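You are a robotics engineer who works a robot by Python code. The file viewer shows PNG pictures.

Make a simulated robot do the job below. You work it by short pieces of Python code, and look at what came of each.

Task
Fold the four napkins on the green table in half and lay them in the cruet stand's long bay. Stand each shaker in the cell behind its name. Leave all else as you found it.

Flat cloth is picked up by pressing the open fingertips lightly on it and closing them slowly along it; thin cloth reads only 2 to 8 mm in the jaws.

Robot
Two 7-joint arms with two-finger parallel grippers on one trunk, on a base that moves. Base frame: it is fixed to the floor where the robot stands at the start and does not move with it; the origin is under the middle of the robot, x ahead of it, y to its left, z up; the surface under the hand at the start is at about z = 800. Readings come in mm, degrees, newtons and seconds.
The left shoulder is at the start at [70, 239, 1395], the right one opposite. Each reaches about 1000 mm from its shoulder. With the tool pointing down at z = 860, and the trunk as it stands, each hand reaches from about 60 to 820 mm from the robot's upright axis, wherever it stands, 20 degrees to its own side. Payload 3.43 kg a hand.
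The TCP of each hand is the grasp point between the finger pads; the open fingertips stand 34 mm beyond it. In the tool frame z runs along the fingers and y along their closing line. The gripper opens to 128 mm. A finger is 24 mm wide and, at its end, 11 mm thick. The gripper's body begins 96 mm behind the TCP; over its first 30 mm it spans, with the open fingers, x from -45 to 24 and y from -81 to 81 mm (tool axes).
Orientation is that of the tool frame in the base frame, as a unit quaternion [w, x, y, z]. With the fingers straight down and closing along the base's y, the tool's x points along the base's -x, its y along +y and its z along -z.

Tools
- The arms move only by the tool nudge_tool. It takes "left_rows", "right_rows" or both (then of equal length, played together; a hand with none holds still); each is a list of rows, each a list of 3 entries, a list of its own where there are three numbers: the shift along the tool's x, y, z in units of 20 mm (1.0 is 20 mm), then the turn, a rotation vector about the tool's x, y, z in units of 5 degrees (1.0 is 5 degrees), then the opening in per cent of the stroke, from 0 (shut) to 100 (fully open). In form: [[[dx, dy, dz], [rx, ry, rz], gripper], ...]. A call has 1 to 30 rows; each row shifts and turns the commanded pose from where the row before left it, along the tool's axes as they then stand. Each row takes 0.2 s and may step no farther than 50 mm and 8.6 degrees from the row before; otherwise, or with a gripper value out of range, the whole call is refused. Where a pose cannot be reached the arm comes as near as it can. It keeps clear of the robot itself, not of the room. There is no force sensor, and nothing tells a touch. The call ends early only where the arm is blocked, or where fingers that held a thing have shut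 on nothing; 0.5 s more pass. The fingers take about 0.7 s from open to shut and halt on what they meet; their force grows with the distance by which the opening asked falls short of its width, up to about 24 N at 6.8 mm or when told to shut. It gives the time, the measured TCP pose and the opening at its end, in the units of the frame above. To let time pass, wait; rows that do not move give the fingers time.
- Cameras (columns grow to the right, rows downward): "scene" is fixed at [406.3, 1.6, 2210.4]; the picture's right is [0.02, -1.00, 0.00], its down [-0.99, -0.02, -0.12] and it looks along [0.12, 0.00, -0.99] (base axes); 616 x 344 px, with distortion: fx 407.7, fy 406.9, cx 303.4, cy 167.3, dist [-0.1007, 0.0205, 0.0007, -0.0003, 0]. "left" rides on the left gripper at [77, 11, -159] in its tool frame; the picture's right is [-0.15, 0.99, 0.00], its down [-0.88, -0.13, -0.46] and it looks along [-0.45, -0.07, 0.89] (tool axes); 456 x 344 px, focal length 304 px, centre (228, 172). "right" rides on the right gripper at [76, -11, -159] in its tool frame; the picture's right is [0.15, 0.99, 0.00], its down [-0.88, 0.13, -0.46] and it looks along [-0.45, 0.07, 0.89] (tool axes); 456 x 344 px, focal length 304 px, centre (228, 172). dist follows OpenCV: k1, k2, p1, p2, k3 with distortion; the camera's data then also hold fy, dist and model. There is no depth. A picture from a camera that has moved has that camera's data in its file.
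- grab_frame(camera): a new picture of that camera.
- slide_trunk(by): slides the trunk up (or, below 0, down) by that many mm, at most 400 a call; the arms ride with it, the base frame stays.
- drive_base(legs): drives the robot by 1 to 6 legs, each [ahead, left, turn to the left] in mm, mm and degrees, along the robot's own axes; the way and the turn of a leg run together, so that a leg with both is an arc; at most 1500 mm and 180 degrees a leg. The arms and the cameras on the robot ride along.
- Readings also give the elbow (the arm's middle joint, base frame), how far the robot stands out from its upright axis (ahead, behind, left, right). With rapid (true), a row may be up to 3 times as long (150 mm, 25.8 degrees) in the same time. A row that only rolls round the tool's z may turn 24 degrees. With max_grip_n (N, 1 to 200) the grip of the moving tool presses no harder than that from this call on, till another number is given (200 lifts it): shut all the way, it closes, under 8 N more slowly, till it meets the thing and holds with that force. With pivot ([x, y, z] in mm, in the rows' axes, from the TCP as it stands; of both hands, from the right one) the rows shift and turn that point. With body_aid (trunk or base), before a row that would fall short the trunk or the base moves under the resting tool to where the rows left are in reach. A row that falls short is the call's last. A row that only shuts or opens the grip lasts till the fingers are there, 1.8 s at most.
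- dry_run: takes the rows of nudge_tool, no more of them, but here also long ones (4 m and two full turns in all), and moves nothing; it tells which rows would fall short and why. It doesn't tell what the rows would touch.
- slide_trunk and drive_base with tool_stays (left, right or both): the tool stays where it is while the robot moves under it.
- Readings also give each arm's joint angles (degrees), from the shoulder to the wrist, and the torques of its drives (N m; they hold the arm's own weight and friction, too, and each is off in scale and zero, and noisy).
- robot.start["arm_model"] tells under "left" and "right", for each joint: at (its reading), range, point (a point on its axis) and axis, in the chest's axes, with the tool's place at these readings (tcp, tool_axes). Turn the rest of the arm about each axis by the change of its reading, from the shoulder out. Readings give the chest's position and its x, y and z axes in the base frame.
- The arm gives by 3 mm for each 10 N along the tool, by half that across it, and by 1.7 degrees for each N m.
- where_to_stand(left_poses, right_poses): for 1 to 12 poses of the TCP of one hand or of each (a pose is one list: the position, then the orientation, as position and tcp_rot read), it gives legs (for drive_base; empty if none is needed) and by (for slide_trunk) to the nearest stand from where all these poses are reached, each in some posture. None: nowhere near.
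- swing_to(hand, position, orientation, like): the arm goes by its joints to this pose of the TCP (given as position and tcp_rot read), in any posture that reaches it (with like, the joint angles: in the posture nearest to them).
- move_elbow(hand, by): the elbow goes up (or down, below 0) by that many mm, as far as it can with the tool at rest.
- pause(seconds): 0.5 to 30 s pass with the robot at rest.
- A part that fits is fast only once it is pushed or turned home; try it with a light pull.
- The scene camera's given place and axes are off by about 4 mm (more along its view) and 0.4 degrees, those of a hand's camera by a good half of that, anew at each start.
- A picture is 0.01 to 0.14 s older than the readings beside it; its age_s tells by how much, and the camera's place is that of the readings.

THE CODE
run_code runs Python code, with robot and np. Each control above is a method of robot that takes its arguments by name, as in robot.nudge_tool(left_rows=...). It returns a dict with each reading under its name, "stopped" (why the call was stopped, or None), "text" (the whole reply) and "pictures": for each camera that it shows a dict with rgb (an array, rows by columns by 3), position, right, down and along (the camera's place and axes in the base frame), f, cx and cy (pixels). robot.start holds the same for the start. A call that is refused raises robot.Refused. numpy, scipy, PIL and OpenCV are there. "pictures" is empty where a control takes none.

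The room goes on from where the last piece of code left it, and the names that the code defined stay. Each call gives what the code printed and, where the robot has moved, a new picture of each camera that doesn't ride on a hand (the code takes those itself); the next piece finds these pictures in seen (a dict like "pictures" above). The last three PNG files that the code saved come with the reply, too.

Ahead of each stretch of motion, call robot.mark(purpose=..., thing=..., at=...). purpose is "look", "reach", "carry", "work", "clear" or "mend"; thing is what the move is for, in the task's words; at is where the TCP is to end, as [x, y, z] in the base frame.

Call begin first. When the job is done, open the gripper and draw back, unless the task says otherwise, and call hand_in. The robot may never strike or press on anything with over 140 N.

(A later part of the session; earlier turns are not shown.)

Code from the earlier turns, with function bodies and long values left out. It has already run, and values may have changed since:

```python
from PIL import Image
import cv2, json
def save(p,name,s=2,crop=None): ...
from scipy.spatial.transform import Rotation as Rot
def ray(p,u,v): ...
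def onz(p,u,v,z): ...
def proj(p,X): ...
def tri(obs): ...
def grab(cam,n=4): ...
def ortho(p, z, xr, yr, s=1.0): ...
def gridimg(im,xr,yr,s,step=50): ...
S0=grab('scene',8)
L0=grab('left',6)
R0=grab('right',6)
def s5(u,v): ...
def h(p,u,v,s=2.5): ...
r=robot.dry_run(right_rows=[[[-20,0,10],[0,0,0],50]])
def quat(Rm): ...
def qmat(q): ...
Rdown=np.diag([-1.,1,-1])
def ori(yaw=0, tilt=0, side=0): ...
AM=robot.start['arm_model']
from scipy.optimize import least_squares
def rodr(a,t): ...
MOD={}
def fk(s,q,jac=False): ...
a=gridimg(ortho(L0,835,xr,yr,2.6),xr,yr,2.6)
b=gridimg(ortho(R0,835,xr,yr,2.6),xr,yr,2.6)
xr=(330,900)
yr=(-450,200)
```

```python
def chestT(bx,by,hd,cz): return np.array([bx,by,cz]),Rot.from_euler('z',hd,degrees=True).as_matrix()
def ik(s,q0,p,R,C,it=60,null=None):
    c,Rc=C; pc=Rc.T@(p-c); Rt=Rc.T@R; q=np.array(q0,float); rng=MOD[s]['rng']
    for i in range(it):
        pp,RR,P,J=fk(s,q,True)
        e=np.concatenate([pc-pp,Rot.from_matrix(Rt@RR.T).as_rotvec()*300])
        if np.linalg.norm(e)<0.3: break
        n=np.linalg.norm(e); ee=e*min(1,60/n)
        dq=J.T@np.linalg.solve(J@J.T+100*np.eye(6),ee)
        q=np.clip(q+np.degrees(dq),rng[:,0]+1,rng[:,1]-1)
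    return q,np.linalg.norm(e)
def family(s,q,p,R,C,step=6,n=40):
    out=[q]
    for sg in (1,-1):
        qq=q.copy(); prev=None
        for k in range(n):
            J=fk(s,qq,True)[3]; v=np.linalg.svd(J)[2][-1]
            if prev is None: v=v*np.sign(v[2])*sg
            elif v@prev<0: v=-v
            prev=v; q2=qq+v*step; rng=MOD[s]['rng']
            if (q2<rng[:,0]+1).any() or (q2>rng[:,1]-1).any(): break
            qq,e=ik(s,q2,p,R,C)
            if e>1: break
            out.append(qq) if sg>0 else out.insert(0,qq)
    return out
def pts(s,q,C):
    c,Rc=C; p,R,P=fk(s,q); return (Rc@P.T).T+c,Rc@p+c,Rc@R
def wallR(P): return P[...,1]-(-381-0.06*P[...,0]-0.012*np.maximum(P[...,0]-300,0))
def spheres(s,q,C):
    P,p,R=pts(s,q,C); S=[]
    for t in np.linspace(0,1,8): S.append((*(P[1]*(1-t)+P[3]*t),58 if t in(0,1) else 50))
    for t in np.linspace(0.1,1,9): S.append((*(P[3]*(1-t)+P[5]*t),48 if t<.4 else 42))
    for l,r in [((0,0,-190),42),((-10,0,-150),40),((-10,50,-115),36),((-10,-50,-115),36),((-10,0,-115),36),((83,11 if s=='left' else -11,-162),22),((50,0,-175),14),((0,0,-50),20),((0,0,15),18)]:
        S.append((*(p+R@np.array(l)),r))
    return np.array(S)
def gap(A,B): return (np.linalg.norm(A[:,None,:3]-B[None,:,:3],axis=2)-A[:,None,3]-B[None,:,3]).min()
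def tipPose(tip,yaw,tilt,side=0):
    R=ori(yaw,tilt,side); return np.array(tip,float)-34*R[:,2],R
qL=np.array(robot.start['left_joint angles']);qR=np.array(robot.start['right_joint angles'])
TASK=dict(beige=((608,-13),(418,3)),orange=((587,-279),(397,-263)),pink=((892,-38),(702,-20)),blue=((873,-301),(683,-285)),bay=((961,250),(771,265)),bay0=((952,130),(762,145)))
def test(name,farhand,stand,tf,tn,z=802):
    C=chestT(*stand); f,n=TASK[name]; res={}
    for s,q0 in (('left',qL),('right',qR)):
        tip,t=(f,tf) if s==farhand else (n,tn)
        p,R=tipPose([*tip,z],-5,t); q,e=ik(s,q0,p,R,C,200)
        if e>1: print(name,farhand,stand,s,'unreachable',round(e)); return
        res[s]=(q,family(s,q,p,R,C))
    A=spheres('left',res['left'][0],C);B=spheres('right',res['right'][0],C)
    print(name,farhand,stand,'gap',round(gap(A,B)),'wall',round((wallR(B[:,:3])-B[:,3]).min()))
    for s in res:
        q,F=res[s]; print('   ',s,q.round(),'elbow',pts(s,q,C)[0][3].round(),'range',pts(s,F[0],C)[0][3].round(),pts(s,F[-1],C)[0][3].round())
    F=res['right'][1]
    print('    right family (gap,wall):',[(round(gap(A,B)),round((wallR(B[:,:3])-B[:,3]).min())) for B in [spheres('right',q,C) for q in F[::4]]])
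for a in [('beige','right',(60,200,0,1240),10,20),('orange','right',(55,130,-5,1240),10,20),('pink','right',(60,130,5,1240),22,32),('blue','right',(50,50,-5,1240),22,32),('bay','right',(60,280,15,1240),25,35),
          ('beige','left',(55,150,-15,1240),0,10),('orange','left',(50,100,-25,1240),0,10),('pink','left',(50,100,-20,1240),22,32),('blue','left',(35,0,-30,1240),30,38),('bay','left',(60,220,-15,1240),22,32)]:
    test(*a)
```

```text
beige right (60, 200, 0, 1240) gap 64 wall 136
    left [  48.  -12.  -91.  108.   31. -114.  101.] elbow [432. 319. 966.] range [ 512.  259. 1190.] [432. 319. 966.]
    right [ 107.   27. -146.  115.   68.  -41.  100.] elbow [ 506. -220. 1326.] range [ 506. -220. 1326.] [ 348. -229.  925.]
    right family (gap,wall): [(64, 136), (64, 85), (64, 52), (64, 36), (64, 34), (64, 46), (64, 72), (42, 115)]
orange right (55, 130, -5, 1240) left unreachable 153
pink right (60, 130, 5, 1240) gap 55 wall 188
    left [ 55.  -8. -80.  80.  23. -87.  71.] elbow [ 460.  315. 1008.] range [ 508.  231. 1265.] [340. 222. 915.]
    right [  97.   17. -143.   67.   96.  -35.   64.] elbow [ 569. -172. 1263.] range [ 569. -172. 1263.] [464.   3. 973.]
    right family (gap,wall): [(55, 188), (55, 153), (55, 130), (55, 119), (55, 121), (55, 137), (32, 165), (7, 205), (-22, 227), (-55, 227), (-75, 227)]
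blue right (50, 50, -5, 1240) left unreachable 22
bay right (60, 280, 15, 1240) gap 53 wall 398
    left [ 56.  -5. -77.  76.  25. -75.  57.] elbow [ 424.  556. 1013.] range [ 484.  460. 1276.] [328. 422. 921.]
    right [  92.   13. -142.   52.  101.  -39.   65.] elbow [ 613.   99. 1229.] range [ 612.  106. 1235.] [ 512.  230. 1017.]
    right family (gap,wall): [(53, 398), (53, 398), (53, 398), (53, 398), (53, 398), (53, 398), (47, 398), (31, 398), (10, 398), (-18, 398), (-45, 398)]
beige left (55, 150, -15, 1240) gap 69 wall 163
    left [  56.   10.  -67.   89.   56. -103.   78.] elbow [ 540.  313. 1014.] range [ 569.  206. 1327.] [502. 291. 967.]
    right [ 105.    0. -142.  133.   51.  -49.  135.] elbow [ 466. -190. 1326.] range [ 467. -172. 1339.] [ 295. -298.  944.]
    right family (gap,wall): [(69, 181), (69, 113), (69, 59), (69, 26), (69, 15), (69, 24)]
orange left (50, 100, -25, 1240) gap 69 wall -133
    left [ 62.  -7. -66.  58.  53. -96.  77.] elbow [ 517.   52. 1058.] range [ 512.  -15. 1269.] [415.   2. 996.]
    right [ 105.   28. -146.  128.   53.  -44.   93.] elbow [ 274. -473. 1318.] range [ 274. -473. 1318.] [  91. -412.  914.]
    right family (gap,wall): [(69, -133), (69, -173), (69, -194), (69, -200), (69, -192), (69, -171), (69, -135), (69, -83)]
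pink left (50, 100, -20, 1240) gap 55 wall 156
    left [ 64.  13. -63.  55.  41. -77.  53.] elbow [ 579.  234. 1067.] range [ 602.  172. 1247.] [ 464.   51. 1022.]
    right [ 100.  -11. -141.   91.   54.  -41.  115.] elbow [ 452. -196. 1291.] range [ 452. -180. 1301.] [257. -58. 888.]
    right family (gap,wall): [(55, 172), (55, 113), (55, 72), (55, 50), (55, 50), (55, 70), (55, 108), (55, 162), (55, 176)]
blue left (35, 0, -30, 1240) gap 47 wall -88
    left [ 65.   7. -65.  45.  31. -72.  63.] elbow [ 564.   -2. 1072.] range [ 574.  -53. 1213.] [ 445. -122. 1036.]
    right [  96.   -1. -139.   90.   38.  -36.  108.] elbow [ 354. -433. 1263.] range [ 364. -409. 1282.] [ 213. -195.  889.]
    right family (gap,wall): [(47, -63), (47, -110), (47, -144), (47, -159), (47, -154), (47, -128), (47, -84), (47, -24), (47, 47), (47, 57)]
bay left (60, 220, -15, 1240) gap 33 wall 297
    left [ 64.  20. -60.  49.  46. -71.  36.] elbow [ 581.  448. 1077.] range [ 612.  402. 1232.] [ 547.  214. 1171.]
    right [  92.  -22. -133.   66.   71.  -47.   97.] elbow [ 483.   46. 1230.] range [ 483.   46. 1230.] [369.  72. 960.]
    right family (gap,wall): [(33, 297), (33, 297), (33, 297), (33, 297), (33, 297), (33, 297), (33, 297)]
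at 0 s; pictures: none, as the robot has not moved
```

```python
import time, itertools
OCT=np.array([(288,107),(123,265),(-123,265),(-288,107),(-288,-107),(-123,-265),(123,-265),(288,-107)],float)
def maxbx(by,hd,clear=18):
    Rz=Rot.from_euler('z',hd,degrees=True).as_matrix()[:2,:2]; V=OCT@Rz.T
    V=np.vstack([V*(1-t)+np.roll(V,1,0)*t for t in np.linspace(0,1,8)])
    y=V[:,1]+by; lim=np.where(y<340,362+0.0803*y,540)
    return float((lim-V[:,0]).min()-clear)
def ikc(s,q0,p,R,C,it=80):
    # with joint-limit handling
    c,Rc=C; pc=Rc.T@(p-c); Rt=Rc.T@R; q=np.array(q0,float); rng=MOD[s]['rng']; lo=rng[:,0]+4;hi=rng[:,1]-4; lo=lo.copy(); lo[3]=25
    for i in range(it):
        pp,RR,P,J=fk(s,q,True)
        e=np.concatenate([pc-pp,cv2.Rodrigues(Rt@RR.T)[0].ravel()*300]); n=np.linalg.norm(e)
        if n<0.5: break
        ee=e*min(1,100/n); w=np.ones(7)
        for k in range(3):
            Jw=J*w; dq=np.degrees(Jw.T@np.linalg.solve(Jw@Jw.T+100*np.eye(6),ee))
            bad=((q<=lo+1e-6)&(dq<0))|((q>=hi-1e-6)&(dq>0))
            if not bad.any(): break
            w[bad]=0
        q=np.clip(q+dq,lo,hi)
        if np.abs(dq).max()<0.02: break
    return q,n
qL1=np.array([55,0,-75,80,35,-85,70.]);qR1=np.array([100,10,-138,80,80,-40,80.])
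def ev(name,farhand,by,hd,cz,tf,tn,back=0):
    bx=maxbx(by,hd)-back; C=chestT(bx,by,hd,cz); f,n=TASK[name]; Q={}
    for s,q0 in (('left',qL1),('right',qR1)):
        tip,t=(f,tf) if s==farhand else (n,tn)
        p,R=tipPose([*tip,802],-5,t); W=p-236*R[:,2]; Sh=C[0]+C[1]@np.array([64.5,239 if s=='left' else -241,0])
        if not 330<np.linalg.norm(W-Sh)<752: return None
        q,e=ikc(s,q0,p,R,C,40)
        if e>1: return None
        Q[s]=q
    A=spheres('left',Q['left'],C);B=spheres('right',Q['right'],C)
    return dict(stand=(round(bx),by,hd,cz),t=(tf,tn),gap=round(gap(A,B)),wall=round((wallR(B[:,:3])-B[:,3]).min()),qL=Q['left'].round(),qR=Q['right'].round())
t0=time.time()
for name in ('orange','blue'):
  for far in ('right','left'):
    out=[]
    for by,hd,cz,tf in itertools.product((-50,0,50,100,150,200,250),(-45,-35,-25,-15,-5,5),(1150,1240,1330),(0,12,24,34)):
        r=ev(name,far,by,hd,cz,tf,tf+8)
        if r and r['gap']>20: out.append(r)
    out.sort(key=lambda r:-r['wall'])
    print(name,far,len(out),round(time.time()-t0))
    for r in out[:8]: print('  ',r)
```

```text
orange right 240 2
   {'stand': (74, 250, -45, 1330), 't': (12, 20), 'gap': 52, 'wall': 55, 'qL': array([ 48., -13., -72.,  64.,  22., -99., 107.]), 'qR': array([  82.,    3., -128.,   55.,  105.,  -42.,   11.])}
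   {'stand': (70, 200, -45, 1330), 't': (0, 8), 'gap': 25, 'wall': 54, 'qL': array([  45.,   -4.,  -67.,   77.,   32., -101.,  105.]), 'qR': array([  79.,   -7., -127.,   41.,  111.,  -59.,    6.])}
   {'stand': (74, 250, -45, 1240), 't': (12, 20), 'gap': 42, 'wall': 54, 'qL': array([  53.,  -12.,  -69.,   73.,   27., -110.,  108.]), 'qR': array([  92.,    6., -128.,   65.,  106.,  -46.,   15.])}
   {'stand': (61, 250, -35, 1240), 't': (0, 8), 'gap': 28, 'wall': 54, 'qL': array([ 61., -19., -75.,  60.,  46., -97., 102.]), 'qR': array([  92.,   11., -130.,   59.,  115.,  -58.,   10.])}
   {'stand': (74, 250, -45, 1330), 't': (24, 32), 'gap': 49, 'wall': 52, 'qL': array([  47.,  -16.,  -78.,   62.,   13., -101.,  111.]), 'qR': array([  87.,    6., -138.,   69.,   91.,  -22.,   31.])}
   {'stand': (57, 200, -35, 1330), 't': (0, 8), 'gap': 49, 'wall': 48, 'qL': array([ 47., -14., -70.,  66.,  32., -97.,  99.]), 'qR': array([  83.,    6., -130.,   55.,  111.,  -54.,   14.])}
   {'stand': (66, 150, -45, 1330), 't': (0, 8), 'gap': 35, 'wall': 47, 'qL': array([  42.,    2.,  -67.,   88.,   32., -105.,  108.]), 'qR': array([  80.,   -9., -127.,   48.,  109.,  -58.,   14.])}
   {'stand': (74, 250, -45, 1150), 't': (12, 20), 'gap': 23, 'wall': 46, 'qL': array([  71.,   -9.,  -81.,   79.,   52., -109.,  121.]), 'qR': array([ 100.,    8., -125.,   71.,  109.,  -51.,   16.])}
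orange left 217 3
   {'stand': (74, 250, -45, 1240), 't': (0, 8), 'gap': 63, 'wall': -9, 'qL': array([ 65.,  -4., -57.,  43.,  49., -93.,  79.]), 'qR': array([ 104.,   20., -142.,  103.,   88.,  -35.,   40.])}
   {'stand': (74, 250, -45, 1150), 't': (0, 8), 'gap': 63, 'wall': -10, 'qL': array([  70.,   -2.,  -55.,   50.,   51., -102.,   82.]), 'qR': array([ 113.,   23., -138.,  107.,   97.,  -42.,   34.])}
   {'stand': (74, 250, -45, 1150), 't': (12, 20), 'gap': 57, 'wall': -21, 'qL': array([  68.,   -2.,  -59.,   60.,   42., -104.,   89.]), 'qR': array([ 115.,   27., -143.,  116.,   73.,  -30.,   54.])}
   {'stand': (74, 250, -45, 1330), 't': (12, 20), 'gap': 57, 'wall': -29, 'qL': array([ 58.,  -7., -64.,  41.,  36., -83.,  84.]), 'qR': array([  92.,   24., -143.,  103.,   47.,  -28.,   69.])}
   {'stand': (74, 250, -45, 1240), 't': (12, 20), 'gap': 57, 'wall': -31, 'qL': array([ 62.,  -3., -62.,  54.,  39., -94.,  87.]), 'qR': array([ 103.,   26., -143.,  111.,   58.,  -30.,   64.])}
   {'stand': (70, 200, -45, 1330), 't': (0, 8), 'gap': 63, 'wall': -39, 'qL': array([ 56.,   2., -59.,  50.,  47., -88.,  80.]), 'qR': array([  94.,   14., -143.,  100.,   73.,  -33.,   56.])}
   {'stand': (70, 200, -45, 1240), 't': (0, 8), 'gap': 62, 'wall': -41, 'qL': array([ 60.,   5., -57.,  61.,  49., -98.,  84.]), 'qR': array([ 105.,   16., -142.,  108.,   82.,  -35.,   52.])}
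   {'stand': (70, 200, -45, 1150), 't': (0, 8), 'gap': 63, 'wall': -42, 'qL': array([  65.,    5.,  -54.,   66.,   53., -107.,   87.]), 'qR': array([ 114.,   19., -137.,  112.,   93.,  -41.,   45.])}
blue right 36 4
   {'stand': (44, 50, -15, 1330), 't': (34, 42), 'gap': 46, 'wall': 33, 'qL': array([ 51., -13., -84.,  55.,   8., -76.,  89.]), 'qR': array([  76.,    5., -132.,   36.,   95.,  -24.,   36.])}
   {'stand': (44, 50, -15, 1240), 't': (24, 32), 'gap': 21, 'wall': 31, 'qL': array([ 59., -11., -77.,  64.,  23., -87.,  81.]), 'qR': array([  84.,    5., -125.,   35.,  108.,  -42.,   21.])}
   {'stand': (48, 100, -15, 1240), 't': (34, 42), 'gap': 46, 'wall': 19, 'qL': array([ 58., -18., -81.,  55.,  13., -82.,  86.]), 'qR': array([  87.,   13., -133.,   51.,   94.,  -26.,   39.])}
   {'stand': (40, 0, -15, 1330), 't': (34, 42), 'gap': 46, 'wall': 12, 'qL': array([ 50.,  -5., -84.,  67.,   8., -80.,  89.]), 'qR': array([  76.,    1., -133.,   36.,   90.,  -25.,   44.])}
   {'stand': (40, 0, -15, 1240), 't': (24, 32), 'gap': 28, 'wall': 9, 'qL': array([ 58.,  -3., -77.,  75.,  24., -90.,  82.]), 'qR': array([  84.,    1., -126.,   35.,  106.,  -43.,   27.])}
   {'stand': (54, 0, -5, 1240), 't': (12, 20), 'gap': 28, 'wall': 3, 'qL': array([ 61., -18., -75.,  57.,  35., -86.,  70.]), 'qR': array([  87.,   13., -128.,   40.,  115.,  -53.,   24.])}
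   {'stand': (48, 100, -15, 1150), 't': (34, 42), 'gap': 46, 'wall': -1, 'qL': array([ 65., -17., -78.,  64.,  18., -92.,  84.]), 'qR': array([  96.,   16., -132.,   59.,   95.,  -31.,   40.])}
   {'stand': (44, 50, -15, 1240), 't': (34, 42), 'gap': 46, 'wall': -4, 'qL': array([ 57., -10., -82.,  68.,  13., -87.,  87.]), 'qR': array([  88.,    9., -134.,   52.,   89.,  -27.,   48.])}
blue left 62 4
   {'stand': (66, 150, -45, 1150), 't': (24, 32), 'gap': 49, 'wall': -5, 'qL': array([ 75.,   9., -61.,  35.,  39., -81.,  63.]), 'qR': array([ 101.,   -1., -130.,   76.,   86.,  -29.,   47.])}
   {'stand': (66, 150, -45, 1240), 't': (34, 42), 'gap': 46, 'wall': -16, 'qL': array([ 66.,   9., -66.,  38.,  28., -71.,  73.]), 'qR': array([  90.,    0., -134.,   77.,   39.,  -23.,   86.])}
   {'stand': (62, 100, -45, 1240), 't': (24, 32), 'gap': 49, 'wall': -17, 'qL': array([ 66.,  16., -62.,  44.,  38., -77.,  67.]), 'qR': array([  94.,   -8., -135.,   73.,   72.,  -25.,   63.])}
   {'stand': (58, 50, -45, 1330), 't': (24, 32), 'gap': 49, 'wall': -20, 'qL': array([ 58.,  19., -63.,  45.,  36., -69.,  68.]), 'qR': array([  84.,  -14., -139.,   64.,   63.,  -24.,   72.])}
   {'stand': (66, 150, -45, 1150), 't': (34, 42), 'gap': 46, 'wall': -21, 'qL': array([ 71.,  13., -65.,  49.,  30., -82.,  73.]), 'qR': array([ 101.,    2., -133.,   84.,   50.,  -24.,   81.])}
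   {'stand': (62, 100, -45, 1330), 't': (34, 42), 'gap': 46, 'wall': -25, 'qL': array([ 59.,  12., -67.,  39.,  25., -64.,  76.]), 'qR': array([  80.,   -5., -134.,   69.,   29.,  -25.,   93.])}
   {'stand': (58, 50, -45, 1240), 't': (12, 20), 'gap': 57, 'wall': -28, 'qL': array([ 67.,  20., -59.,  41.,  49., -81.,  57.]), 'qR': array([  90.,  -13., -127.,   62.,   95.,  -42.,   39.])}
   {'stand': (54, 0, -45, 1330), 't': (12, 20), 'gap': 57, 'wall': -29, 'qL': array([ 59.,  23., -60.,  41.,  49., -73.,  56.]), 'qR': array([  78.,  -19., -127.,   51.,   87.,  -41.,   41.])}
at 0 s; pictures: none, as the robot has not moved
```

```python
def ev2(tips,stand,tf,tn,side=0,q=(qL1,qR1)):
    C=chestT(*stand); Q={}
    for s,q0,tip,t in (('left',q[0],tips[1],tn),('right',q[1],tips[0],tf)):
        p,R=tipPose(tip,-5,t,side)
        qq,e=ikc(s,q0,p,R,C,60)
        if e>1: return None
        Q[s]=qq
    A=spheres('left',Q['left'],C);B=spheres('right',Q['right'],C)
    return dict(gap=round(gap(A,B)),wall=round((wallR(B[:,:3])-B[:,3]).min()),qL=Q['left'].round().astype(int).tolist(),qR=Q['right'].round().astype(int).tolist())
def T(name,z=802): return [[*TASK[name][0],z],[*TASK[name][1],z]]
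for by,hd in [(250,0),(300,0),(300,-5),(220,10),(260,10),(200,20),(340,-5)]:
  for cz in (1230,1300):
    st=(round(maxbx(by,hd)),by,hd,cz); print(st)
    for nm,z,tf,tn,sd in [('beige',802,12,20,0),('pink',802,25,33,0),('bay',815,28,36,0),('bay0',815,28,36,20)]:
        print('   ',nm,ev2(T(nm,z),st,tf,tn,sd))
```

```text
(67, 250, 0, 1230)
    beige {'gap': 57, 'wall': 115, 'qL': [53, -19, -94, 101, 37, -110, 105], 'qR': [106, 38, -143, 119, 63, -47, 96]}
    pink {'gap': 49, 'wall': 213, 'qL': [58, -19, -81, 65, 23, -85, 76], 'qR': [96, 24, -139, 68, 90, -33, 57]}
    bay None
    bay0 {'gap': 47, 'wall': 279, 'qL': [63, -6, -87, 74, 23, -95, 67], 'qR': [87, 16, -123, 53, 103, -28, 48]}
(67, 250, 0, 1300)
    beige {'gap': 57, 'wall': 129, 'qL': [40, -16, -92, 95, 22, -107, 94], 'qR': [97, 36, -143, 113, 55, -44, 100]}
    pink None
    bay None
    bay0 {'gap': 48, 'wall': 303, 'qL': [58, -8, -90, 67, 19, -88, 68], 'qR': [78, 12, -120, 43, 106, -26, 40]}
(71, 300, 0, 1230)
    beige None
    pink None
    bay {'gap': 47, 'wall': 390, 'qL': [58, 12, -77, 93, 25, -84, 71], 'qR': [86, -4, -130, 36, 98, -45, 53]}
    bay0 {'gap': 48, 'wall': 293, 'qL': [64, -13, -87, 65, 23, -94, 67], 'qR': [87, 21, -123, 55, 105, -27, 43]}
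(71, 300, 0, 1300)
    beige None
    pink None
    bay None
    bay0 {'gap': 48, 'wall': 315, 'qL': [59, -15, -90, 57, 20, -86, 68], 'qR': [79, 18, -120, 46, 108, -25, 35]}
(79, 300, -5, 1230)
    beige None
    pink None
    bay None
    bay0 {'gap': 47, 'wall': 301, 'qL': [63, -7, -86, 73, 23, -98, 70], 'qR': [85, 14, -120, 50, 107, -30, 38]}
(79, 300, -5, 1300)
    beige None
    pink None
    bay None
    bay0 {'gap': 48, 'wall': 328, 'qL': [58, -8, -89, 65, 19, -91, 71], 'qR': [77, 10, -116, 39, 110, -28, 29]}
(55, 220, 10, 1230)
    beige None
    pink None
    bay {'gap': 47, 'wall': 326, 'qL': [59, 9, -77, 88, 29, -76, 61], 'qR': [87, 1, -132, 37, 97, -46, 60]}
    bay0 {'gap': 47, 'wall': 262, 'qL': [64, -15, -89, 66, 23, -88, 61], 'qR': [91, 26, -131, 63, 95, -23, 63]}
(55, 220, 10, 1300)
    beige {'gap': 57, 'wall': 115, 'qL': [40, -19, -95, 94, 23, -104, 89], 'qR': [96, 46, -143, 118, 51, -48, 105]}
    pink None
    bay None
    bay0 {'gap': 48, 'wall': 283, 'qL': [59, -16, -92, 58, 20, -81, 62], 'qR': [83, 23, -130, 55, 98, -20, 58]}
(58, 260, 10, 1230)
    beige None
    pink None
    bay {'gap': 47, 'wall': 367, 'qL': [60, 5, -78, 85, 28, -78, 63], 'qR': [90, 6, -134, 46, 94, -43, 64]}
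    bay0 None
(58, 260, 10, 1300)
    beige None
    pink None
    bay {'gap': 47, 'wall': 367, 'qL': [55, 4, -81, 78, 23, -70, 63], 'qR': [81, 3, -133, 35, 95, -41, 59]}
    bay0 None
(53, 200, 20, 1230)
    beige None
    pink None
    bay {'gap': 47, 'wall': 330, 'qL': [61, -1, -79, 79, 31, -71, 54], 'qR': [92, 14, -137, 53, 91, -43, 75]}
    bay0 None
(53, 200, 20, 1300)
    beige None
    pink None
    bay {'gap': 47, 'wall': 330, 'qL': [56, -2, -82, 72, 27, -64, 54], 'qR': [84, 11, -137, 44, 91, -40, 72]}
    bay0 None
(82, 340, -5, 1230)
    beige None
    pink None
    bay {'gap': 47, 'wall': 425, 'qL': [57, 13, -77, 95, 24, -88, 75], 'qR': [85, -6, -129, 35, 98, -44, 49]}
    bay0 {'gap': 47, 'wall': 315, 'qL': [64, -13, -87, 65, 23, -96, 70], 'qR': [85, 17, -120, 51, 110, -29, 33]}
(82, 340, -5, 1300)
    beige None
    pink None
    bay None
    bay0 {'gap': 48, 'wall': 341, 'qL': [58, -15, -89, 56, 20, -88, 70], 'qR': [77, 14, -116, 40, 113, -28, 24]}
at 0 s; pictures: none, as the robot has not moved
```

```python
from scipy.spatial.transform import Slerp
ST={'r':robot.start}
CMD={s:(np.array(robot.start[s+'_position']),qmat(robot.start[s+'_tcp_rot'])) for s in('left','right')}
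GR={'left':100.,'right':100.}
def meas(s,r=None):
    r=r or ST['r']; return np.array(r[s+'_position']),qmat(r[s+'_tcp_rot'])
def tipof(pr): return pr[0]+34*pr[1][:,2]
def curC(r=None):
    r=r or ST['r']; A=np.array(r['chest axes']).T; U,_,V=np.linalg.svd(A); return np.array(r['chest position']),U@V
def curq(s): return np.array(ST['r'][s+'_joint angles'])
def sync(*ss):
    for s in ss or ('left','right'): CMD[s]=meas(s)
def show(r=None):
    r=r or ST['r']
    print('t',r['t'],'stopped',r['stopped'],'base',r['robot x, y, heading'],'chest',r['chest position'])
    for s in('left','right'):
        p,R=meas(s,r); d=p-CMD[s][0]
        print(' ',s,'tcp',p,'tip',tipof((p,R)).round(1),'err',d.round(1),'rot',np.degrees(Rot.from_matrix(R@CMD[s][1].T).as_rotvec()).round(1),'w',r[s+'_gripper_width'],'\n     q',r[s+'_joint angles'],'elb',r[s+'_elbow'],'tq',r[s+'_joint torques'])
    B=spheres('right',np.array(r['right_joint angles']),curC(r));A=spheres('left',np.array(r['left_joint angles']),curC(r))
    print('  wall',round((wallR(B[:,:3])-B[:,3]).min()),'gap',round(gap(A,B)))
def ease(n,a=.3):
    t=(np.arange(n)+.5)/n; v=np.minimum(1,np.minimum(t,1-t)/a+.12); return np.cumsum(v)/v.sum()
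def line(a,b,n,g0,g1,a_=.3):
    sl=Slerp([0,1],Rot.from_matrix([a[1],b[1]])); return [(a[0]+(b[0]-a[0])*t,sl(min(t,1)).as_matrix(),g0+(g1-g0)*t) for t in ease(n,a_)]
def curve(ways,n,gs=None,a_=.3,rad=40,sm=3):
    # ways: list of (p,R); smooth path through rounded corners, n rows
    P=np.array([w[0] for w in ways]); seg=np.linalg.norm(np.diff(P,axis=0),axis=1)
    ang=np.array([np.degrees(Rot.from_matrix(ways[i+1][1]@ways[i][1].T).magnitude()) for i in range(len(ways)-1)])
    L=np.concatenate([[0],np.cumsum(np.maximum(np.maximum(seg,ang*5.6),1e-3))]); sl=Slerp(L,Rot.from_matrix([w[1] for w in ways])); out=[]
    for t in ease(n,a_):
        s=min(t*L[-1],L[-1]); w=min(rad,s,L[-1]-s); ss=np.clip(s+np.linspace(-w,w,9),0,L[-1])
        p=np.array([np.interp(ss,L,P[:,k]).mean() for k in range(3)])
        out.append((p,sl(ss).mean().as_matrix(),float(np.interp(s,L,gs))))
    return out
def rows(s,path):
    p,R=CMD[s]; out=[]
    for pp,RR,g in path:
        out.append([(R.T@(pp-p)/20).round(5).tolist(),(np.degrees(Rot.from_matrix(R.T@RR).as_rotvec())/5).round(5).tolist(),float(np.clip(g,0,100))]); p,R=pp,RR
    return out
def sim(left=None,right=None,C=None,q=None,verbose=True):
    C=C or curC(); q=q or {s:curq(s) for s in('left','right')}; q=dict(q); n=len(left or right); G=[];W=[];E=0
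    for i in range(n):
        for s,pa in(('left',left),('right',right)):
            if pa: q[s],e=ikc(s,q[s],pa[i][0],pa[i][1],C); E=max(E,e)
        A=spheres('left',q['left'],C);B=spheres('right',q['right'],C);G.append(gap(A,B));W.append((wallR(B[:,:3])-B[:,3]).min())
    if verbose: print('sim gap',round(min(G)),'wall',round(min(W)),'ikerr',round(E,1),'qL',q['left'].round(),'qR',q['right'].round())
    return q
def kw(left,right):
    k={}
    if left:k['left_rows']=rows('left',left)
    if right:k['right_rows']=rows('right',right)
    return k
def check(left=None,right=None):
    k=kw(left,right); sim(left,right)
    for a,v in k.items(): print(a,len(v),'max step',round(max(np.linalg.norm(x[0]) for x in v)*20,1),round(max(np.linalg.norm(x[1]) for x in v)*5,1))
    t=robot.dry_run(**k)['text']; print(t); return t.startswith('every row')
def go(left=None,right=None,quiet=False,**o):
    r=robot.nudge_tool(**kw(left,right),**o); ST['r']=r
    for s,pa in(('left',left),('right',right)):
        if pa: CMD[s]=(pa[-1][0],pa[-1][1]); GR[s]=pa[-1][2]
    if not quiet or r['stopped']: show()
    if r['stopped']: print(r['text'])
    return r
def drive_to(x,y,hd,**o):
    bx,by,bh=ST['r']['robot x, y, heading']; d=np.array([x-bx,y-by]); th=np.radians(hd-bh)
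    a=np.radians(bh)+th/2; k=1 if abs(th)<1e-4 else (th/2)/np.sin(th/2)
    loc=np.array([[np.cos(a),np.sin(a)],[-np.sin(a),np.cos(a)]])@d*k
    r=robot.drive_base(legs=[[float(loc[0]),float(loc[1]),float(hd-bh)]],**o); ST['r']=r; sync(); show(); return r
def trunk(by,**o):
    r=robot.slide_trunk(by=float(by),**o); ST['r']=r; sync(); show(); return r
for st in [(20,170,0,1240),(40,170,0,1240),(40,200,-5,1240),(40,200,0,1240),(10,200,0,1240)]:
    print(st,ev2(T('beige'),st,24,32))
for st in [(57,280,12,1240),(60,280,8,1240),(57,260,12,1240)]:
    print(st,maxbx(st[1],st[2]),ev2([[961,243,815],[771,258,815]],st,24,32),'\n    ',ev2([[952,100,960],[762,115,960]],st,24,32))
def corners(p,z,seed,xr,yr,s=2,tol=14):
    im=ortho(p,z,xr,yr,s); lab=cv2.cvtColor(cv2.GaussianBlur(im,(0,0),2),cv2.COLOR_RGB2LAB).astype(float)
    return im
```

```text
(20, 170, 0, 1240) {'gap': 49, 'wall': 127, 'qL': [59, -9, -103, 113, 29, -109, 112], 'qR': [102, 24, -143, 117, 45, -51, 120]}
(40, 170, 0, 1240) {'gap': 49, 'wall': 124, 'qL': [65, -12, -109, 114, 36, -106, 122], 'qR': [102, 25, -143, 121, 43, -53, 123]}
(40, 200, -5, 1240) {'gap': 49, 'wall': 128, 'qL': [67, -13, -110, 112, 39, -105, 127], 'qR': [102, 22, -143, 118, 44, -50, 118]}
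(40, 200, 0, 1240) {'gap': 49, 'wall': 119, 'qL': [61, -14, -106, 109, 33, -108, 118], 'qR': [102, 30, -143, 121, 42, -53, 119]}
(10, 200, 0, 1240) {'gap': 49, 'wall': 124, 'qL': [53, -11, -97, 107, 23, -111, 103], 'qR': [102, 28, -143, 116, 45, -49, 115]}
(57, 280, 12, 1240) 58.93484699742663 {'gap': 49, 'wall': 391, 'qL': [60, -2, -78, 76, 31, -77, 60], 'qR': [89, 11, -133, 46, 99, -45, 58]} 
     None
(60, 280, 8, 1240) 61.10536492830914 {'gap': 49, 'wall': 383, 'qL': [60, 3, -78, 81, 31, -79, 62], 'qR': [87, 5, -131, 38, 102, -46, 52]} 
     {'gap': 49, 'wall': 315, 'qL': [71, -16, -73, 71, 36, -90, 64], 'qR': [106, 24, -134, 63, 102, -49, 50]}
(57, 260, 12, 1240) 57.32884699742664 {'gap': 49, 'wall': 371, 'qL': [60, 0, -78, 78, 32, -77, 59], 'qR': [88, 9, -133, 43, 100, -46, 57]} 
     {'gap': 49, 'wall': 304, 'qL': [71, -18, -73, 69, 37, -89, 62], 'qR': [107, 27, -136, 67, 101, -48, 54]}
at 0 s; pictures: none, as the robot has not moved
```

```python
def cornerPose(pt,yaw,tilt,side=0):
    R=ori(yaw,tilt,side); return np.array(pt,float)-R@np.array([12,0,34.]),R
def pair(c,yaw,z,half=95,side=0,tf=24,tn=32,dzf=0,dzn=0):
    u=np.array([np.cos(np.radians(yaw)),np.sin(np.radians(yaw))]); c=np.array(c,float)-2*u
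    return cornerPose([*(c-half*u),z+dzn],yaw,tn,side),cornerPose([*(c+half*u),z+dzf],yaw,tf,side)
Lp,Rp=pair((513,-5),-5.9,801)
robot.mark(purpose='reach',thing='beige napkin',at=Rp[0].round().tolist())
r=drive_to(25,170,0,tool_stays='left')
Lh,Rh=pair((513,-5),-5.9,801+145+25)
pl=curve([CMD['left'],((CMD['left'][0]*[0.3,0.5,0.5]+Lh[0]*[.7,.5,.5]),ori(-3,16)),Lh],13,[100,65,35],rad=100)
pr=line(CMD['right'],Rh,13,100,35)
check(pl,pr)
```

```text
t 4.2 stopped None base [23.3, 172.5, 0.0] chest [25.6, 172.9, 1394.7]
  left tcp [ 509.3  326.5 1014.9] tip [509.2 326.4 980.9] err [0. 0. 0.] rot [0. 0. 0.] w 128.0 
     q [50.4, 34.2, -62.9, 119.7, 62.4, -106.7, 73.5] elb [383.0, 631.0, 1170.0] tq [18.98, 2.13, 7.22, 3.73, -0.28, 0.09, 0.03]
  right tcp [ 533.5   74.4 1059.7] tip [ 533.4   74.4 1025.7] err [0. 0. 0.] rot [0. 0. 0.] w 128.0 
     q [114.9, 13.9, -141.1, 115.6, 97.8, -40.9, 86.7] elb [484.0, -148.0, 1549.0] tq [23.86, 0.86, 5.81, -2.77, -0.11, -0.2, 0.01]
  wall 206 gap 88
sim gap 28 wall 124 ikerr 0.3 qL [  59.   -9. -100.  114.   30. -111.  110.] qR [ 105.   25. -143.  118.   48.  -51.  119.]
left_rows 13 max step 33.7 3.4
right_rows 13 max step 12.4 2.5
every row is in reach
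at 4 s; pictures: scene
```

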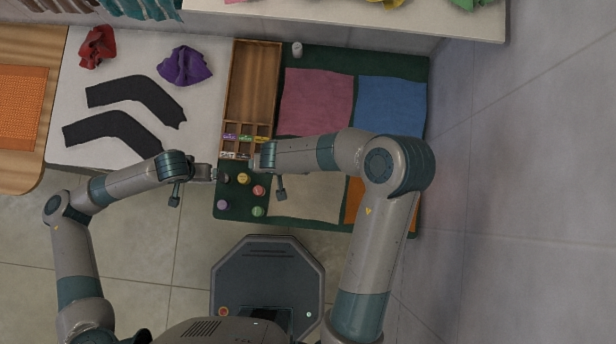

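```python
R1=grab('right');L1=grab('left');S1=grab('scene')
pr=line(CMD['right'],Rh,9,100,35); pr+= [pr[-1]]*4
if check(pl,pr): go(pl,pr)
R2=grab('right');L2=grab('left')
save(R1,'r1.png',2);save(R2,'r.png',2);save(L2,'l.png',2)
```

```text
sim gap 34 wall 124 ikerr 0.4 qL [  59.   -9. -100.  114.   30. -111.  110.] qR [ 105.   25. -143.  118.   48.  -51.  119.]
left_rows 13 max step 33.7 3.4
right_rows 13 max step 17.8 3.6
every row is in reach
t 8.0 stopped None base [23.4, 172.5, 0.0] chest [25.9, 170.1, 1393.9]
  left tcp [ 408.3    5.2 1005.9] tip [426.3   3.4 977.1] err [-0.4 -0.6 -0.3] rot [ 0.2 -0.1 -0.2] w 44.0 
     q [69.1, -11.9, -107.8, 114.7, 38.6, -104.9, 121.0] elb [472.0, 296.0, 1238.0] tq [17.66, -5.61, 7.86, 3.78, -0.8, -0.39, 0.12]
  right tcp [ 601.8  -15.3 1007.2] tip [615.6 -16.7 976.1] err [-0.9 -1.   0.3] rot [ 0.1 -0.  -0.2] w 45.1 
     q [94.9, 34.6, -126.6, 119.7, 48.4, -63.5, 107.5] elb [461.0, -286.0, 1406.0] tq [23.54, -0.19, 7.78, 0.16, -0.58, -0.41, 0.11]
  wall 62 gap 49
at 8 s; pictures: scene, r1.png, r.png, l.png
```

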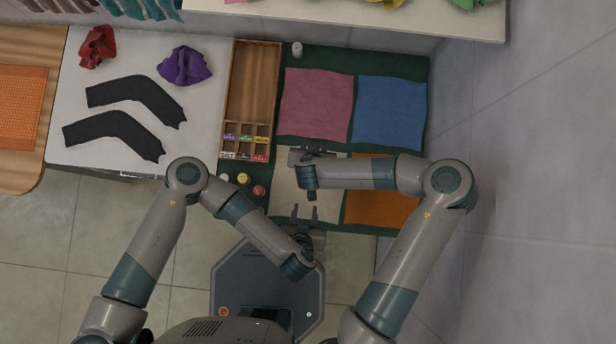

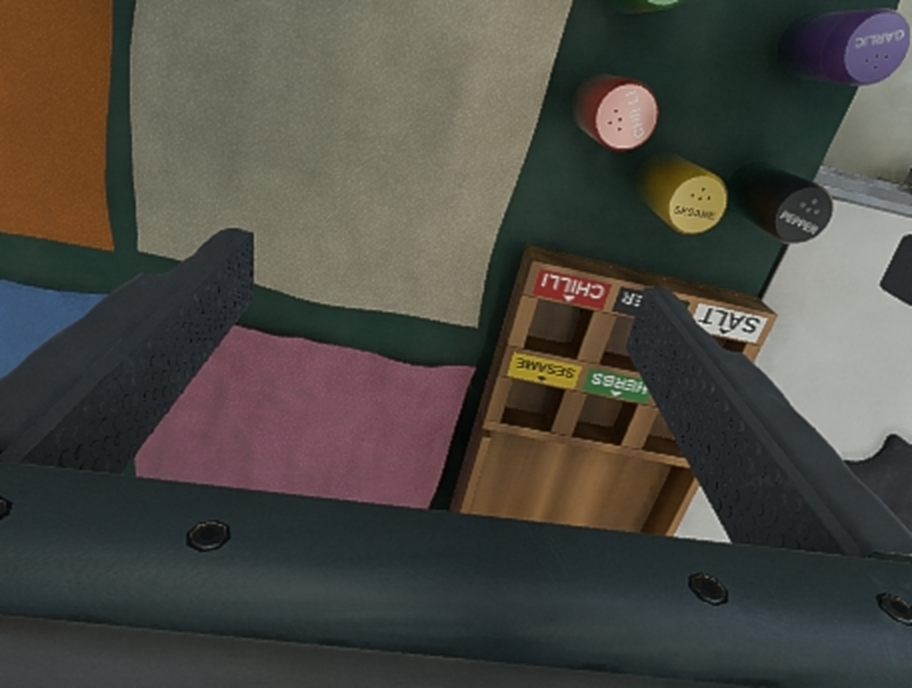

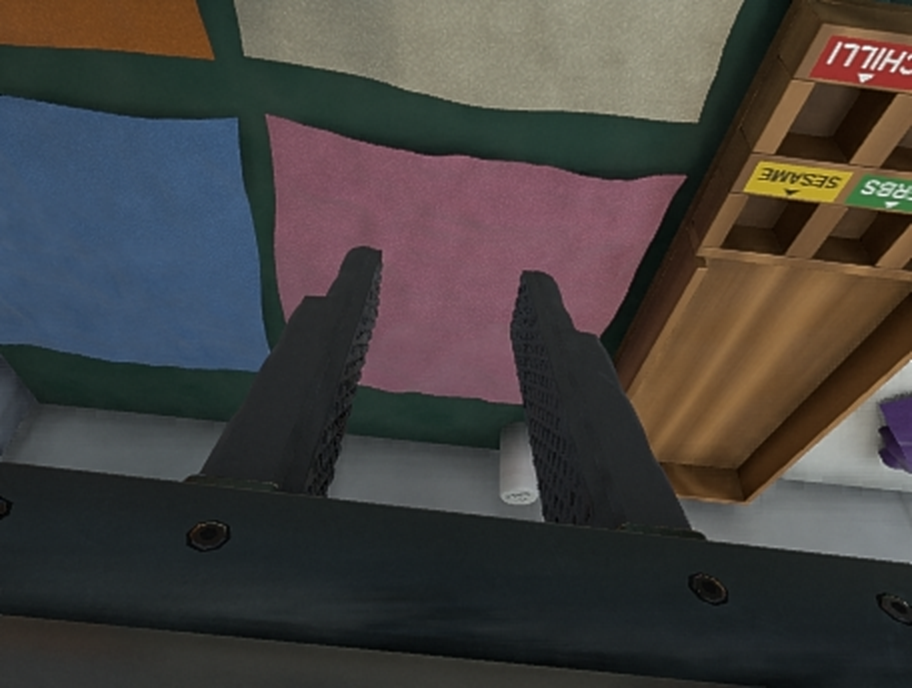

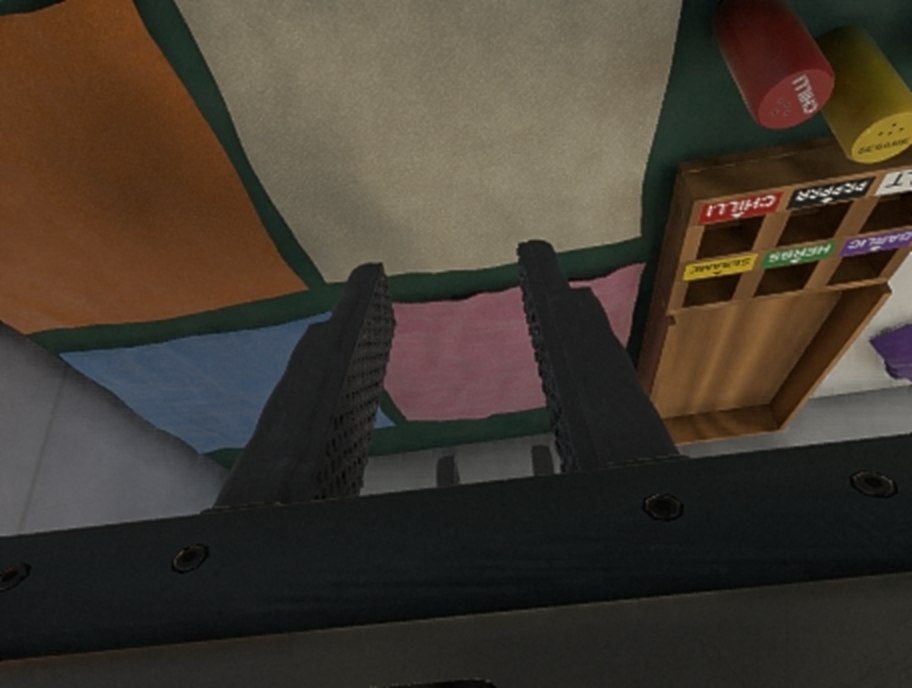

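```python
def h2(p,u,v): return h(p,u,v,2)
OBS={
'beigeFR':[h(R0,477,389),h2(R1,138,252),h2(R2,243,56),h2(L2,326,283)],
'orangeFL':[h(R0,448,390),h2(R1,114,251),h2(R2,215,60),h2(L2,309,289)],
'beigeFL':[h2(R1,478,327),h2(R2,702,123),h2(L2,641,237)],
'pinkNL':[h2(R1,475,366),h2(R2,686,175),h2(L2,645,263)],
'pinkNR':[h(R0,478,439),h2(R2,266,113)],
'blueNL':[h(R0,450,440),h2(R2,238,118)],
'blueNR':[h(R0,22,352),h2(L2,58,353)],
'chilliArrow':[h(R0,1006,448),h2(R1,571,297),h2(R2,866,78),h2(L2,741,215)],
'sesArrow':[h(L0,314,559),h2(R1,542,378),h2(R2,791,192),h2(L2,720,274)],
'chilliTop':[h(L0,155,239),h2(R1,626,117),h2(L2,795,98)],
'sesTop':[h(L0,311,315),h2(R1,696,204),h2(L2,882,138)],
'pepTop':[h(L0,455,287),h2(R1,803,213)],
'garTop':[h(L0,408,51),h2(R1,878,48)],
'bayFLtop':[h2(R2,746,502),h2(L2,779,429)],
'bayFLbot':[h2(R2,739,467),h2(L2,772,403)],
}
for k,v in OBS.items(): print(k,tri(v))
xr=(560,1060);yr=(-460,340)
Image.fromarray(gridimg(ortho(R2,800,xr,yr,1.6),xr,yr,1.6)).save('r.png')
save(R2,'r1.png',10,(165,110,295,190))
```

```text
beigeFR (array([ 629.4, -141.5,  796.8]), [1.0, 2.6, 2.3, 3.6])
orangeFL (array([ 632.2, -158.3,  796.8]), [0.7, 2.8, 1.8, 4.1])
beigeFL (array([650.3, 111.5, 800.2]), [2.9, 1.4, 1.8])
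pinkNL (array([684.8, 114.7, 800. ]), [2.7, 0.4, 2.5])
pinkNR (array([ 660.4, -136.8,  800.9]), [0.9, 0.9])
blueNL (array([ 663.5, -153.7,  802. ]), [0.4, 0.4])
blueNR (array([ 647.9, -409.9,  793.1]), [2.2, 2.2])
chilliArrow (array([604.1, 166.5, 834.2]), [1.4, 2.4, 0.5, 2.6])
sesArrow (array([666.3, 160.3, 835.9]), [2.6, 3.2, 1.1, 3.0])
chilliTop (array([481.2, 161.6, 868.3]), [1.7, 2.5, 1.7])
sesTop (array([521.3, 213.9, 868. ]), [1.8, 1.8, 0.9])
pepTop (array([517.7, 276.7, 867.3]), [1.0, 1.0])
garTop (array([429.6, 279.1, 869.1]), [0.9, 0.9])
bayFLtop (array([1051.8,  288.2,  831.3]), [1.2, 1.2])
bayFLbot (array([1043.7,  287.6,  797.1]), [1.0, 1.0])
at 8 s; pictures: r.png, r1.png
```

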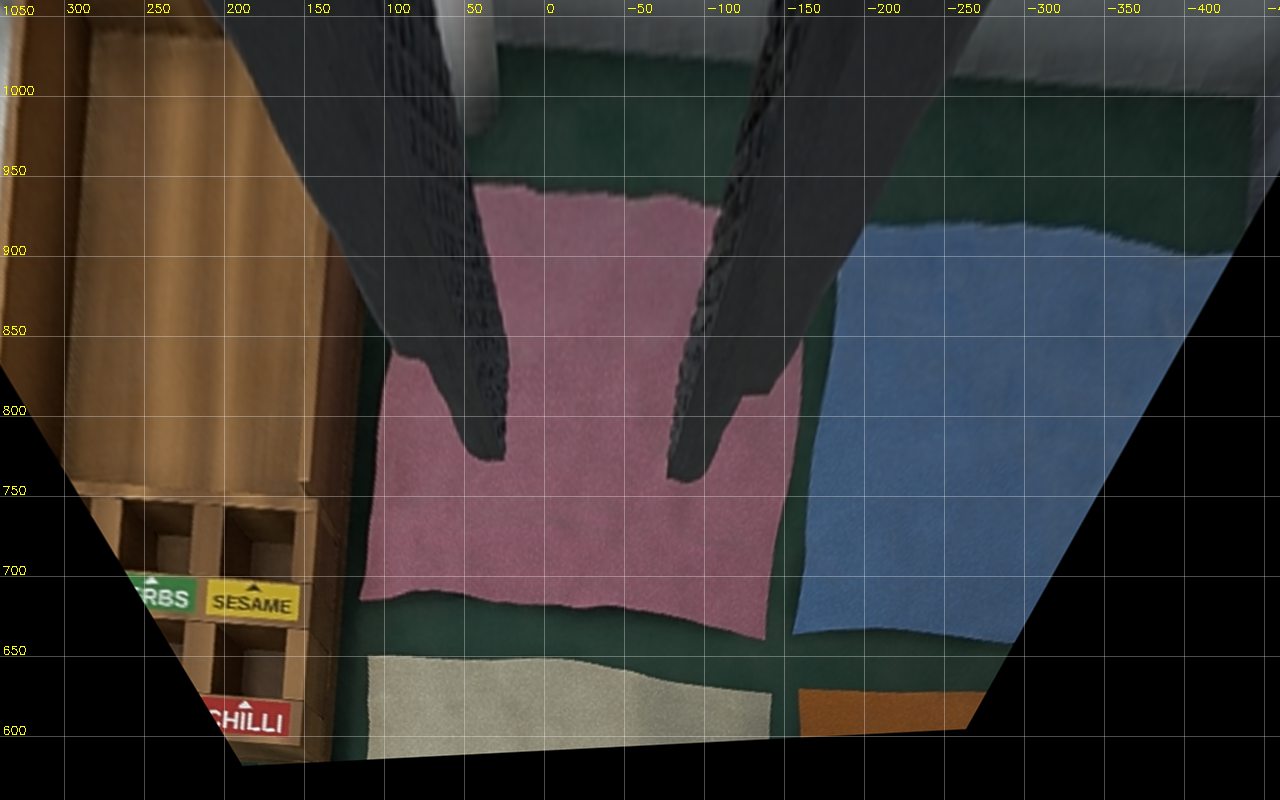

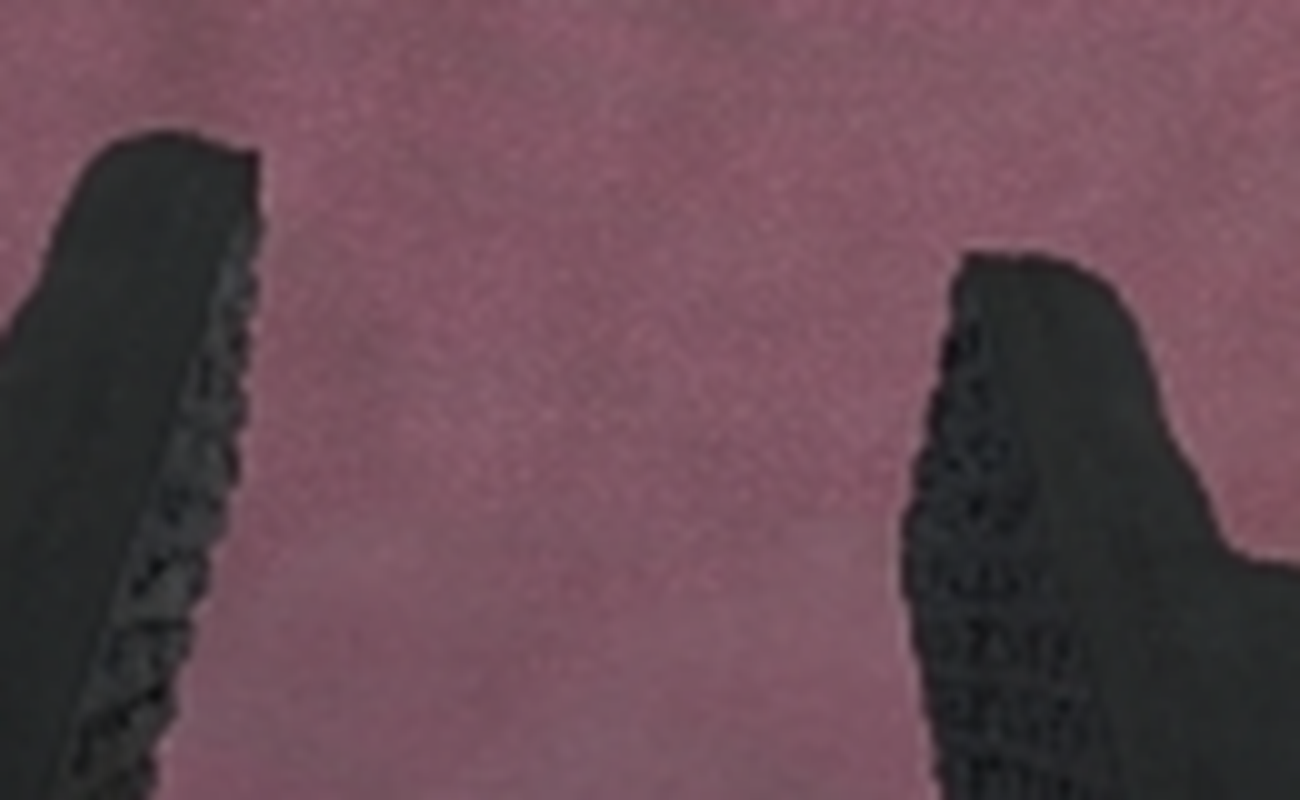

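```python
for p_,c_ in [(S0,'scene'),(S1,'scene'),(L0,'left'),(L1,'left'),(L2,'left'),(R0,'right'),(R1,'right'),(R2,'right')]: p_['cam']=c_
for k,uv in dict(beigeFL=(384,599),beigeNL=(335,955),pinkNL=(381,550),pinkNR=(731,592),blueNL=(755,588),garTop=(111,899),herbTop=(285,932),chilliTop=(291,827),sesTop=(212,766),saltTop=(486,107),orangeNL=(718,993),orangeNR=(1075,1034),beigeNR=(693,998),pinkFL=(428,213),pinkFR=(769,254),blueFL=(794,250),blueFR=(1133,291)).items():
    OBS.setdefault(k,[]).append(s5(*uv))
OBS['beigeNL'].append(h(R0,1082,38)); OBS['herbTop'].append(h(L0,78,51)); OBS['saltTop'].append(h2(R2,519,495))
OBS['pinkFR'].append(h2(L2,405,421)); OBS['orangeFR']=[h2(L2,22,333)]
OBS['saltArrow']=[h(L0,502,442),h2(R1,729,334)]
OBS['herbArrow']=[h(L0,414,552),h(R0,1041,556),h2(R1,616,393),h2(R2,891,207),h2(L2,798,263)]
OBS['pepArrow']=[h(L0,392,451),h(R0,1097,467),h2(L2,829,200)]
def camR(p): return np.array([p['right'],p['down'],p['along']],float).T
def adj(p,d):
    q=dict(p); Rc=camR(p); U,_,V=np.linalg.svd(Rc); Rc=U@V
    q['position']=np.array(p['position'])+Rc@d[:3]; Rn=Rc@cv2.Rodrigues(np.radians(d[3:6]))[0]; q['right'],q['down'],q['along']=Rn.T; return q
CAL={c:np.zeros(6) for c in('scene','left','right')}
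def bundle(OBS,flat,verbose=True):
    names=[k for k in OBS if len(OBS[k])>1 or k in flat]; pics=[]
    for k in names:
        for o in OBS[k]:
            if not any(o[0] is p for p in pics): pics.append(o[0])
    X0=np.array([tri(OBS[k])[0] if len(OBS[k])>1 else onz(*OBS[k][0],800) for k in names]); cams=['scene','left','right']
    by=[[(i,o[1],o[2]) for i,k in enumerate(names) for o in OBS[k] if o[0] is p] for p in pics]; fi=[i for i,k in enumerate(names) if k in flat]
    def f(x,det=False):
        cal=x[:18].reshape(3,6); zt=x[18]; pp=x[19:19+6*len(pics)].reshape(-1,6); X=x[19+6*len(pics):].reshape(-1,3); res=[];D=[]
        for j,p in enumerate(pics):
            b=np.array(by[j]); e=proj(adj(p,cal[cams.index(p['cam'])]+pp[j]),X[b[:,0].astype(int)])-b[:,1:]; res.append(e.ravel()/(.35 if p['cam']=='scene' else .6)); D.append((p['cam'],np.sqrt((e**2).mean()).round(2),names[int(b[np.argmax(np.abs(e).max(1)),0])],np.abs(e).max().round(1)))
        res+= [cal[0]/[4,4,8,.4,.4,.4],cal[1]/[2,2,3,.25,.25,.25],cal[2]/[2,2,3,.25,.25,.25],(pp/[.5,.5,.5,.08,.08,.08]).ravel(),(X[fi,2]-zt)/.7]
        return D if det else np.concatenate(res)
    x0=np.concatenate([np.zeros(18),[800],np.zeros(6*len(pics)),X0.ravel()]); s=least_squares(f,x0,loss='soft_l1',f_scale=2); x=s.x
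    for i,c in enumerate(cams): CAL[c]=x[6*i:6*i+6]
    X=dict(zip(names,x[19+6*len(pics):].reshape(-1,3)))
    if verbose:
        print({c:v.round(2) for c,v in CAL.items()},'zt',x[18].round(1)); print(f(x,True))
        for k in X: print(k,X[k].round(1))
    return X
FLAT=[k for k in OBS if k[:4] in('beig','oran','pink','blue')]
PT=bundle(OBS,FLAT)
def cal(p): return adj(p,CAL[p['cam']])
_grab=grab
def grab(cam,n=4):
    p=_grab(cam,n); p['cam']=cam
    if cam!='scene': p['tool']=meas(cam)
    return p
```

```text
{'scene': array([-0.63, -0.15,  0.47, -0.1 , -0.25, -0.07]), 'left': array([-0.82,  0.46, -0.61, -0.18, -0.17, -0.19]), 'right': array([ 1.15, -1.78,  1.84,  0.09,  0.08, -0.04])} zt 803.3
[('right', np.float64(0.17), 'beigeFR', np.float64(0.4)), ('right', np.float64(0.39), 'saltArrow', np.float64(1.0)), ('right', np.float64(0.36), 'beigeFL', np.float64(1.2)), ('left', np.float64(0.43), 'sesTop', np.float64(1.0)), ('scene', np.float64(0.16), 'sesTop', np.float64(0.6)), ('left', np.float64(0.32), 'saltArrow', np.float64(0.8))]
beigeFR [ 624.  -138.5  803.1]
orangeFL [ 626.9 -154.8  803.1]
beigeFL [646.2 110.  803.6]
pinkNL [680.3 113.1 803.4]
pinkNR [ 656.5 -133.9  803.2]
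blueNL [ 660.2 -150.9  803.3]
blueNR [ 639.1 -400.4  803.4]
chilliArrow [600.4 164.2 837.3]
sesArrow [664.2 158.9 837.7]
chilliTop [480.7 160.1 870.1]
sesTop [520.6 212.2 869.6]
pepTop [516.5 275.1 870.9]
garTop [429.5 277.2 872.4]
bayFLtop [1021.6  274.9  842.5]
bayFLbot [1015.9  274.9  808.5]
beigeNL [396.5 134.3 803.3]
herbTop [412.4 161.1 873.5]
saltTop [981.7  45.9 871.3]
orangeNL [ 377.6 -128.8  803.3]
orangeNR [ 354.5 -375.8  803.3]
beigeNR [ 373.8 -111.7  803.3]
pinkFL [929.   86.9 803.3]
pinkFR [ 904.1 -159.6  803.3]
blueFL [ 908.  -176.7  803.3]
blueFR [ 885.5 -422.4  803.3]
orangeFR [ 604.  -403.7  803.3]
saltArrow [606.5 275.6 842.5]
herbArrow [668.2 214.5 838.6]
pepArrow [603.8 219.4 838.7]
at 8 s; pictures: none, as the robot has not moved
```

```python
Lp,Rp=pair((510,-2),-5.85,803)
robot.mark(purpose='reach',thing='beige napkin',at=Rp[0].round().tolist())
r=trunk(-140)
L3=grab('left');R3=grab('right')
save(R3,'r.png',2);save(L3,'l.png',2)
```

```text
t 10.3 stopped None base [23.4, 172.5, 0.0] chest [25.0, 170.4, 1255.3]
  left tcp [407.3   5.9 867.5] tip [425.3   4.1 838.7] err [0. 0. 0.] rot [0. 0. 0.] w 44.0 
     q [69.2, -11.9, -107.9, 114.8, 38.8, -104.9, 121.1] elb [472.0, 296.0, 1100.0] tq [17.87, -5.39, 8.26, 3.0, -0.78, -0.22, -0.04]
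  right tcp [601.3 -14.8 868.6] tip [615.1 -16.2 837.5] err [0. 0. 0.] rot [0. 0. 0.] w 45.1 
     q [94.7, 34.6, -126.4, 119.6, 48.4, -63.6, 107.3] elb [461.0, -287.0, 1267.0] tq [22.65, -0.21, 6.98, -0.31, -0.69, -0.2, -0.01]
  wall 63 gap 50
at 10 s; pictures: scene, r.png, l.png
```

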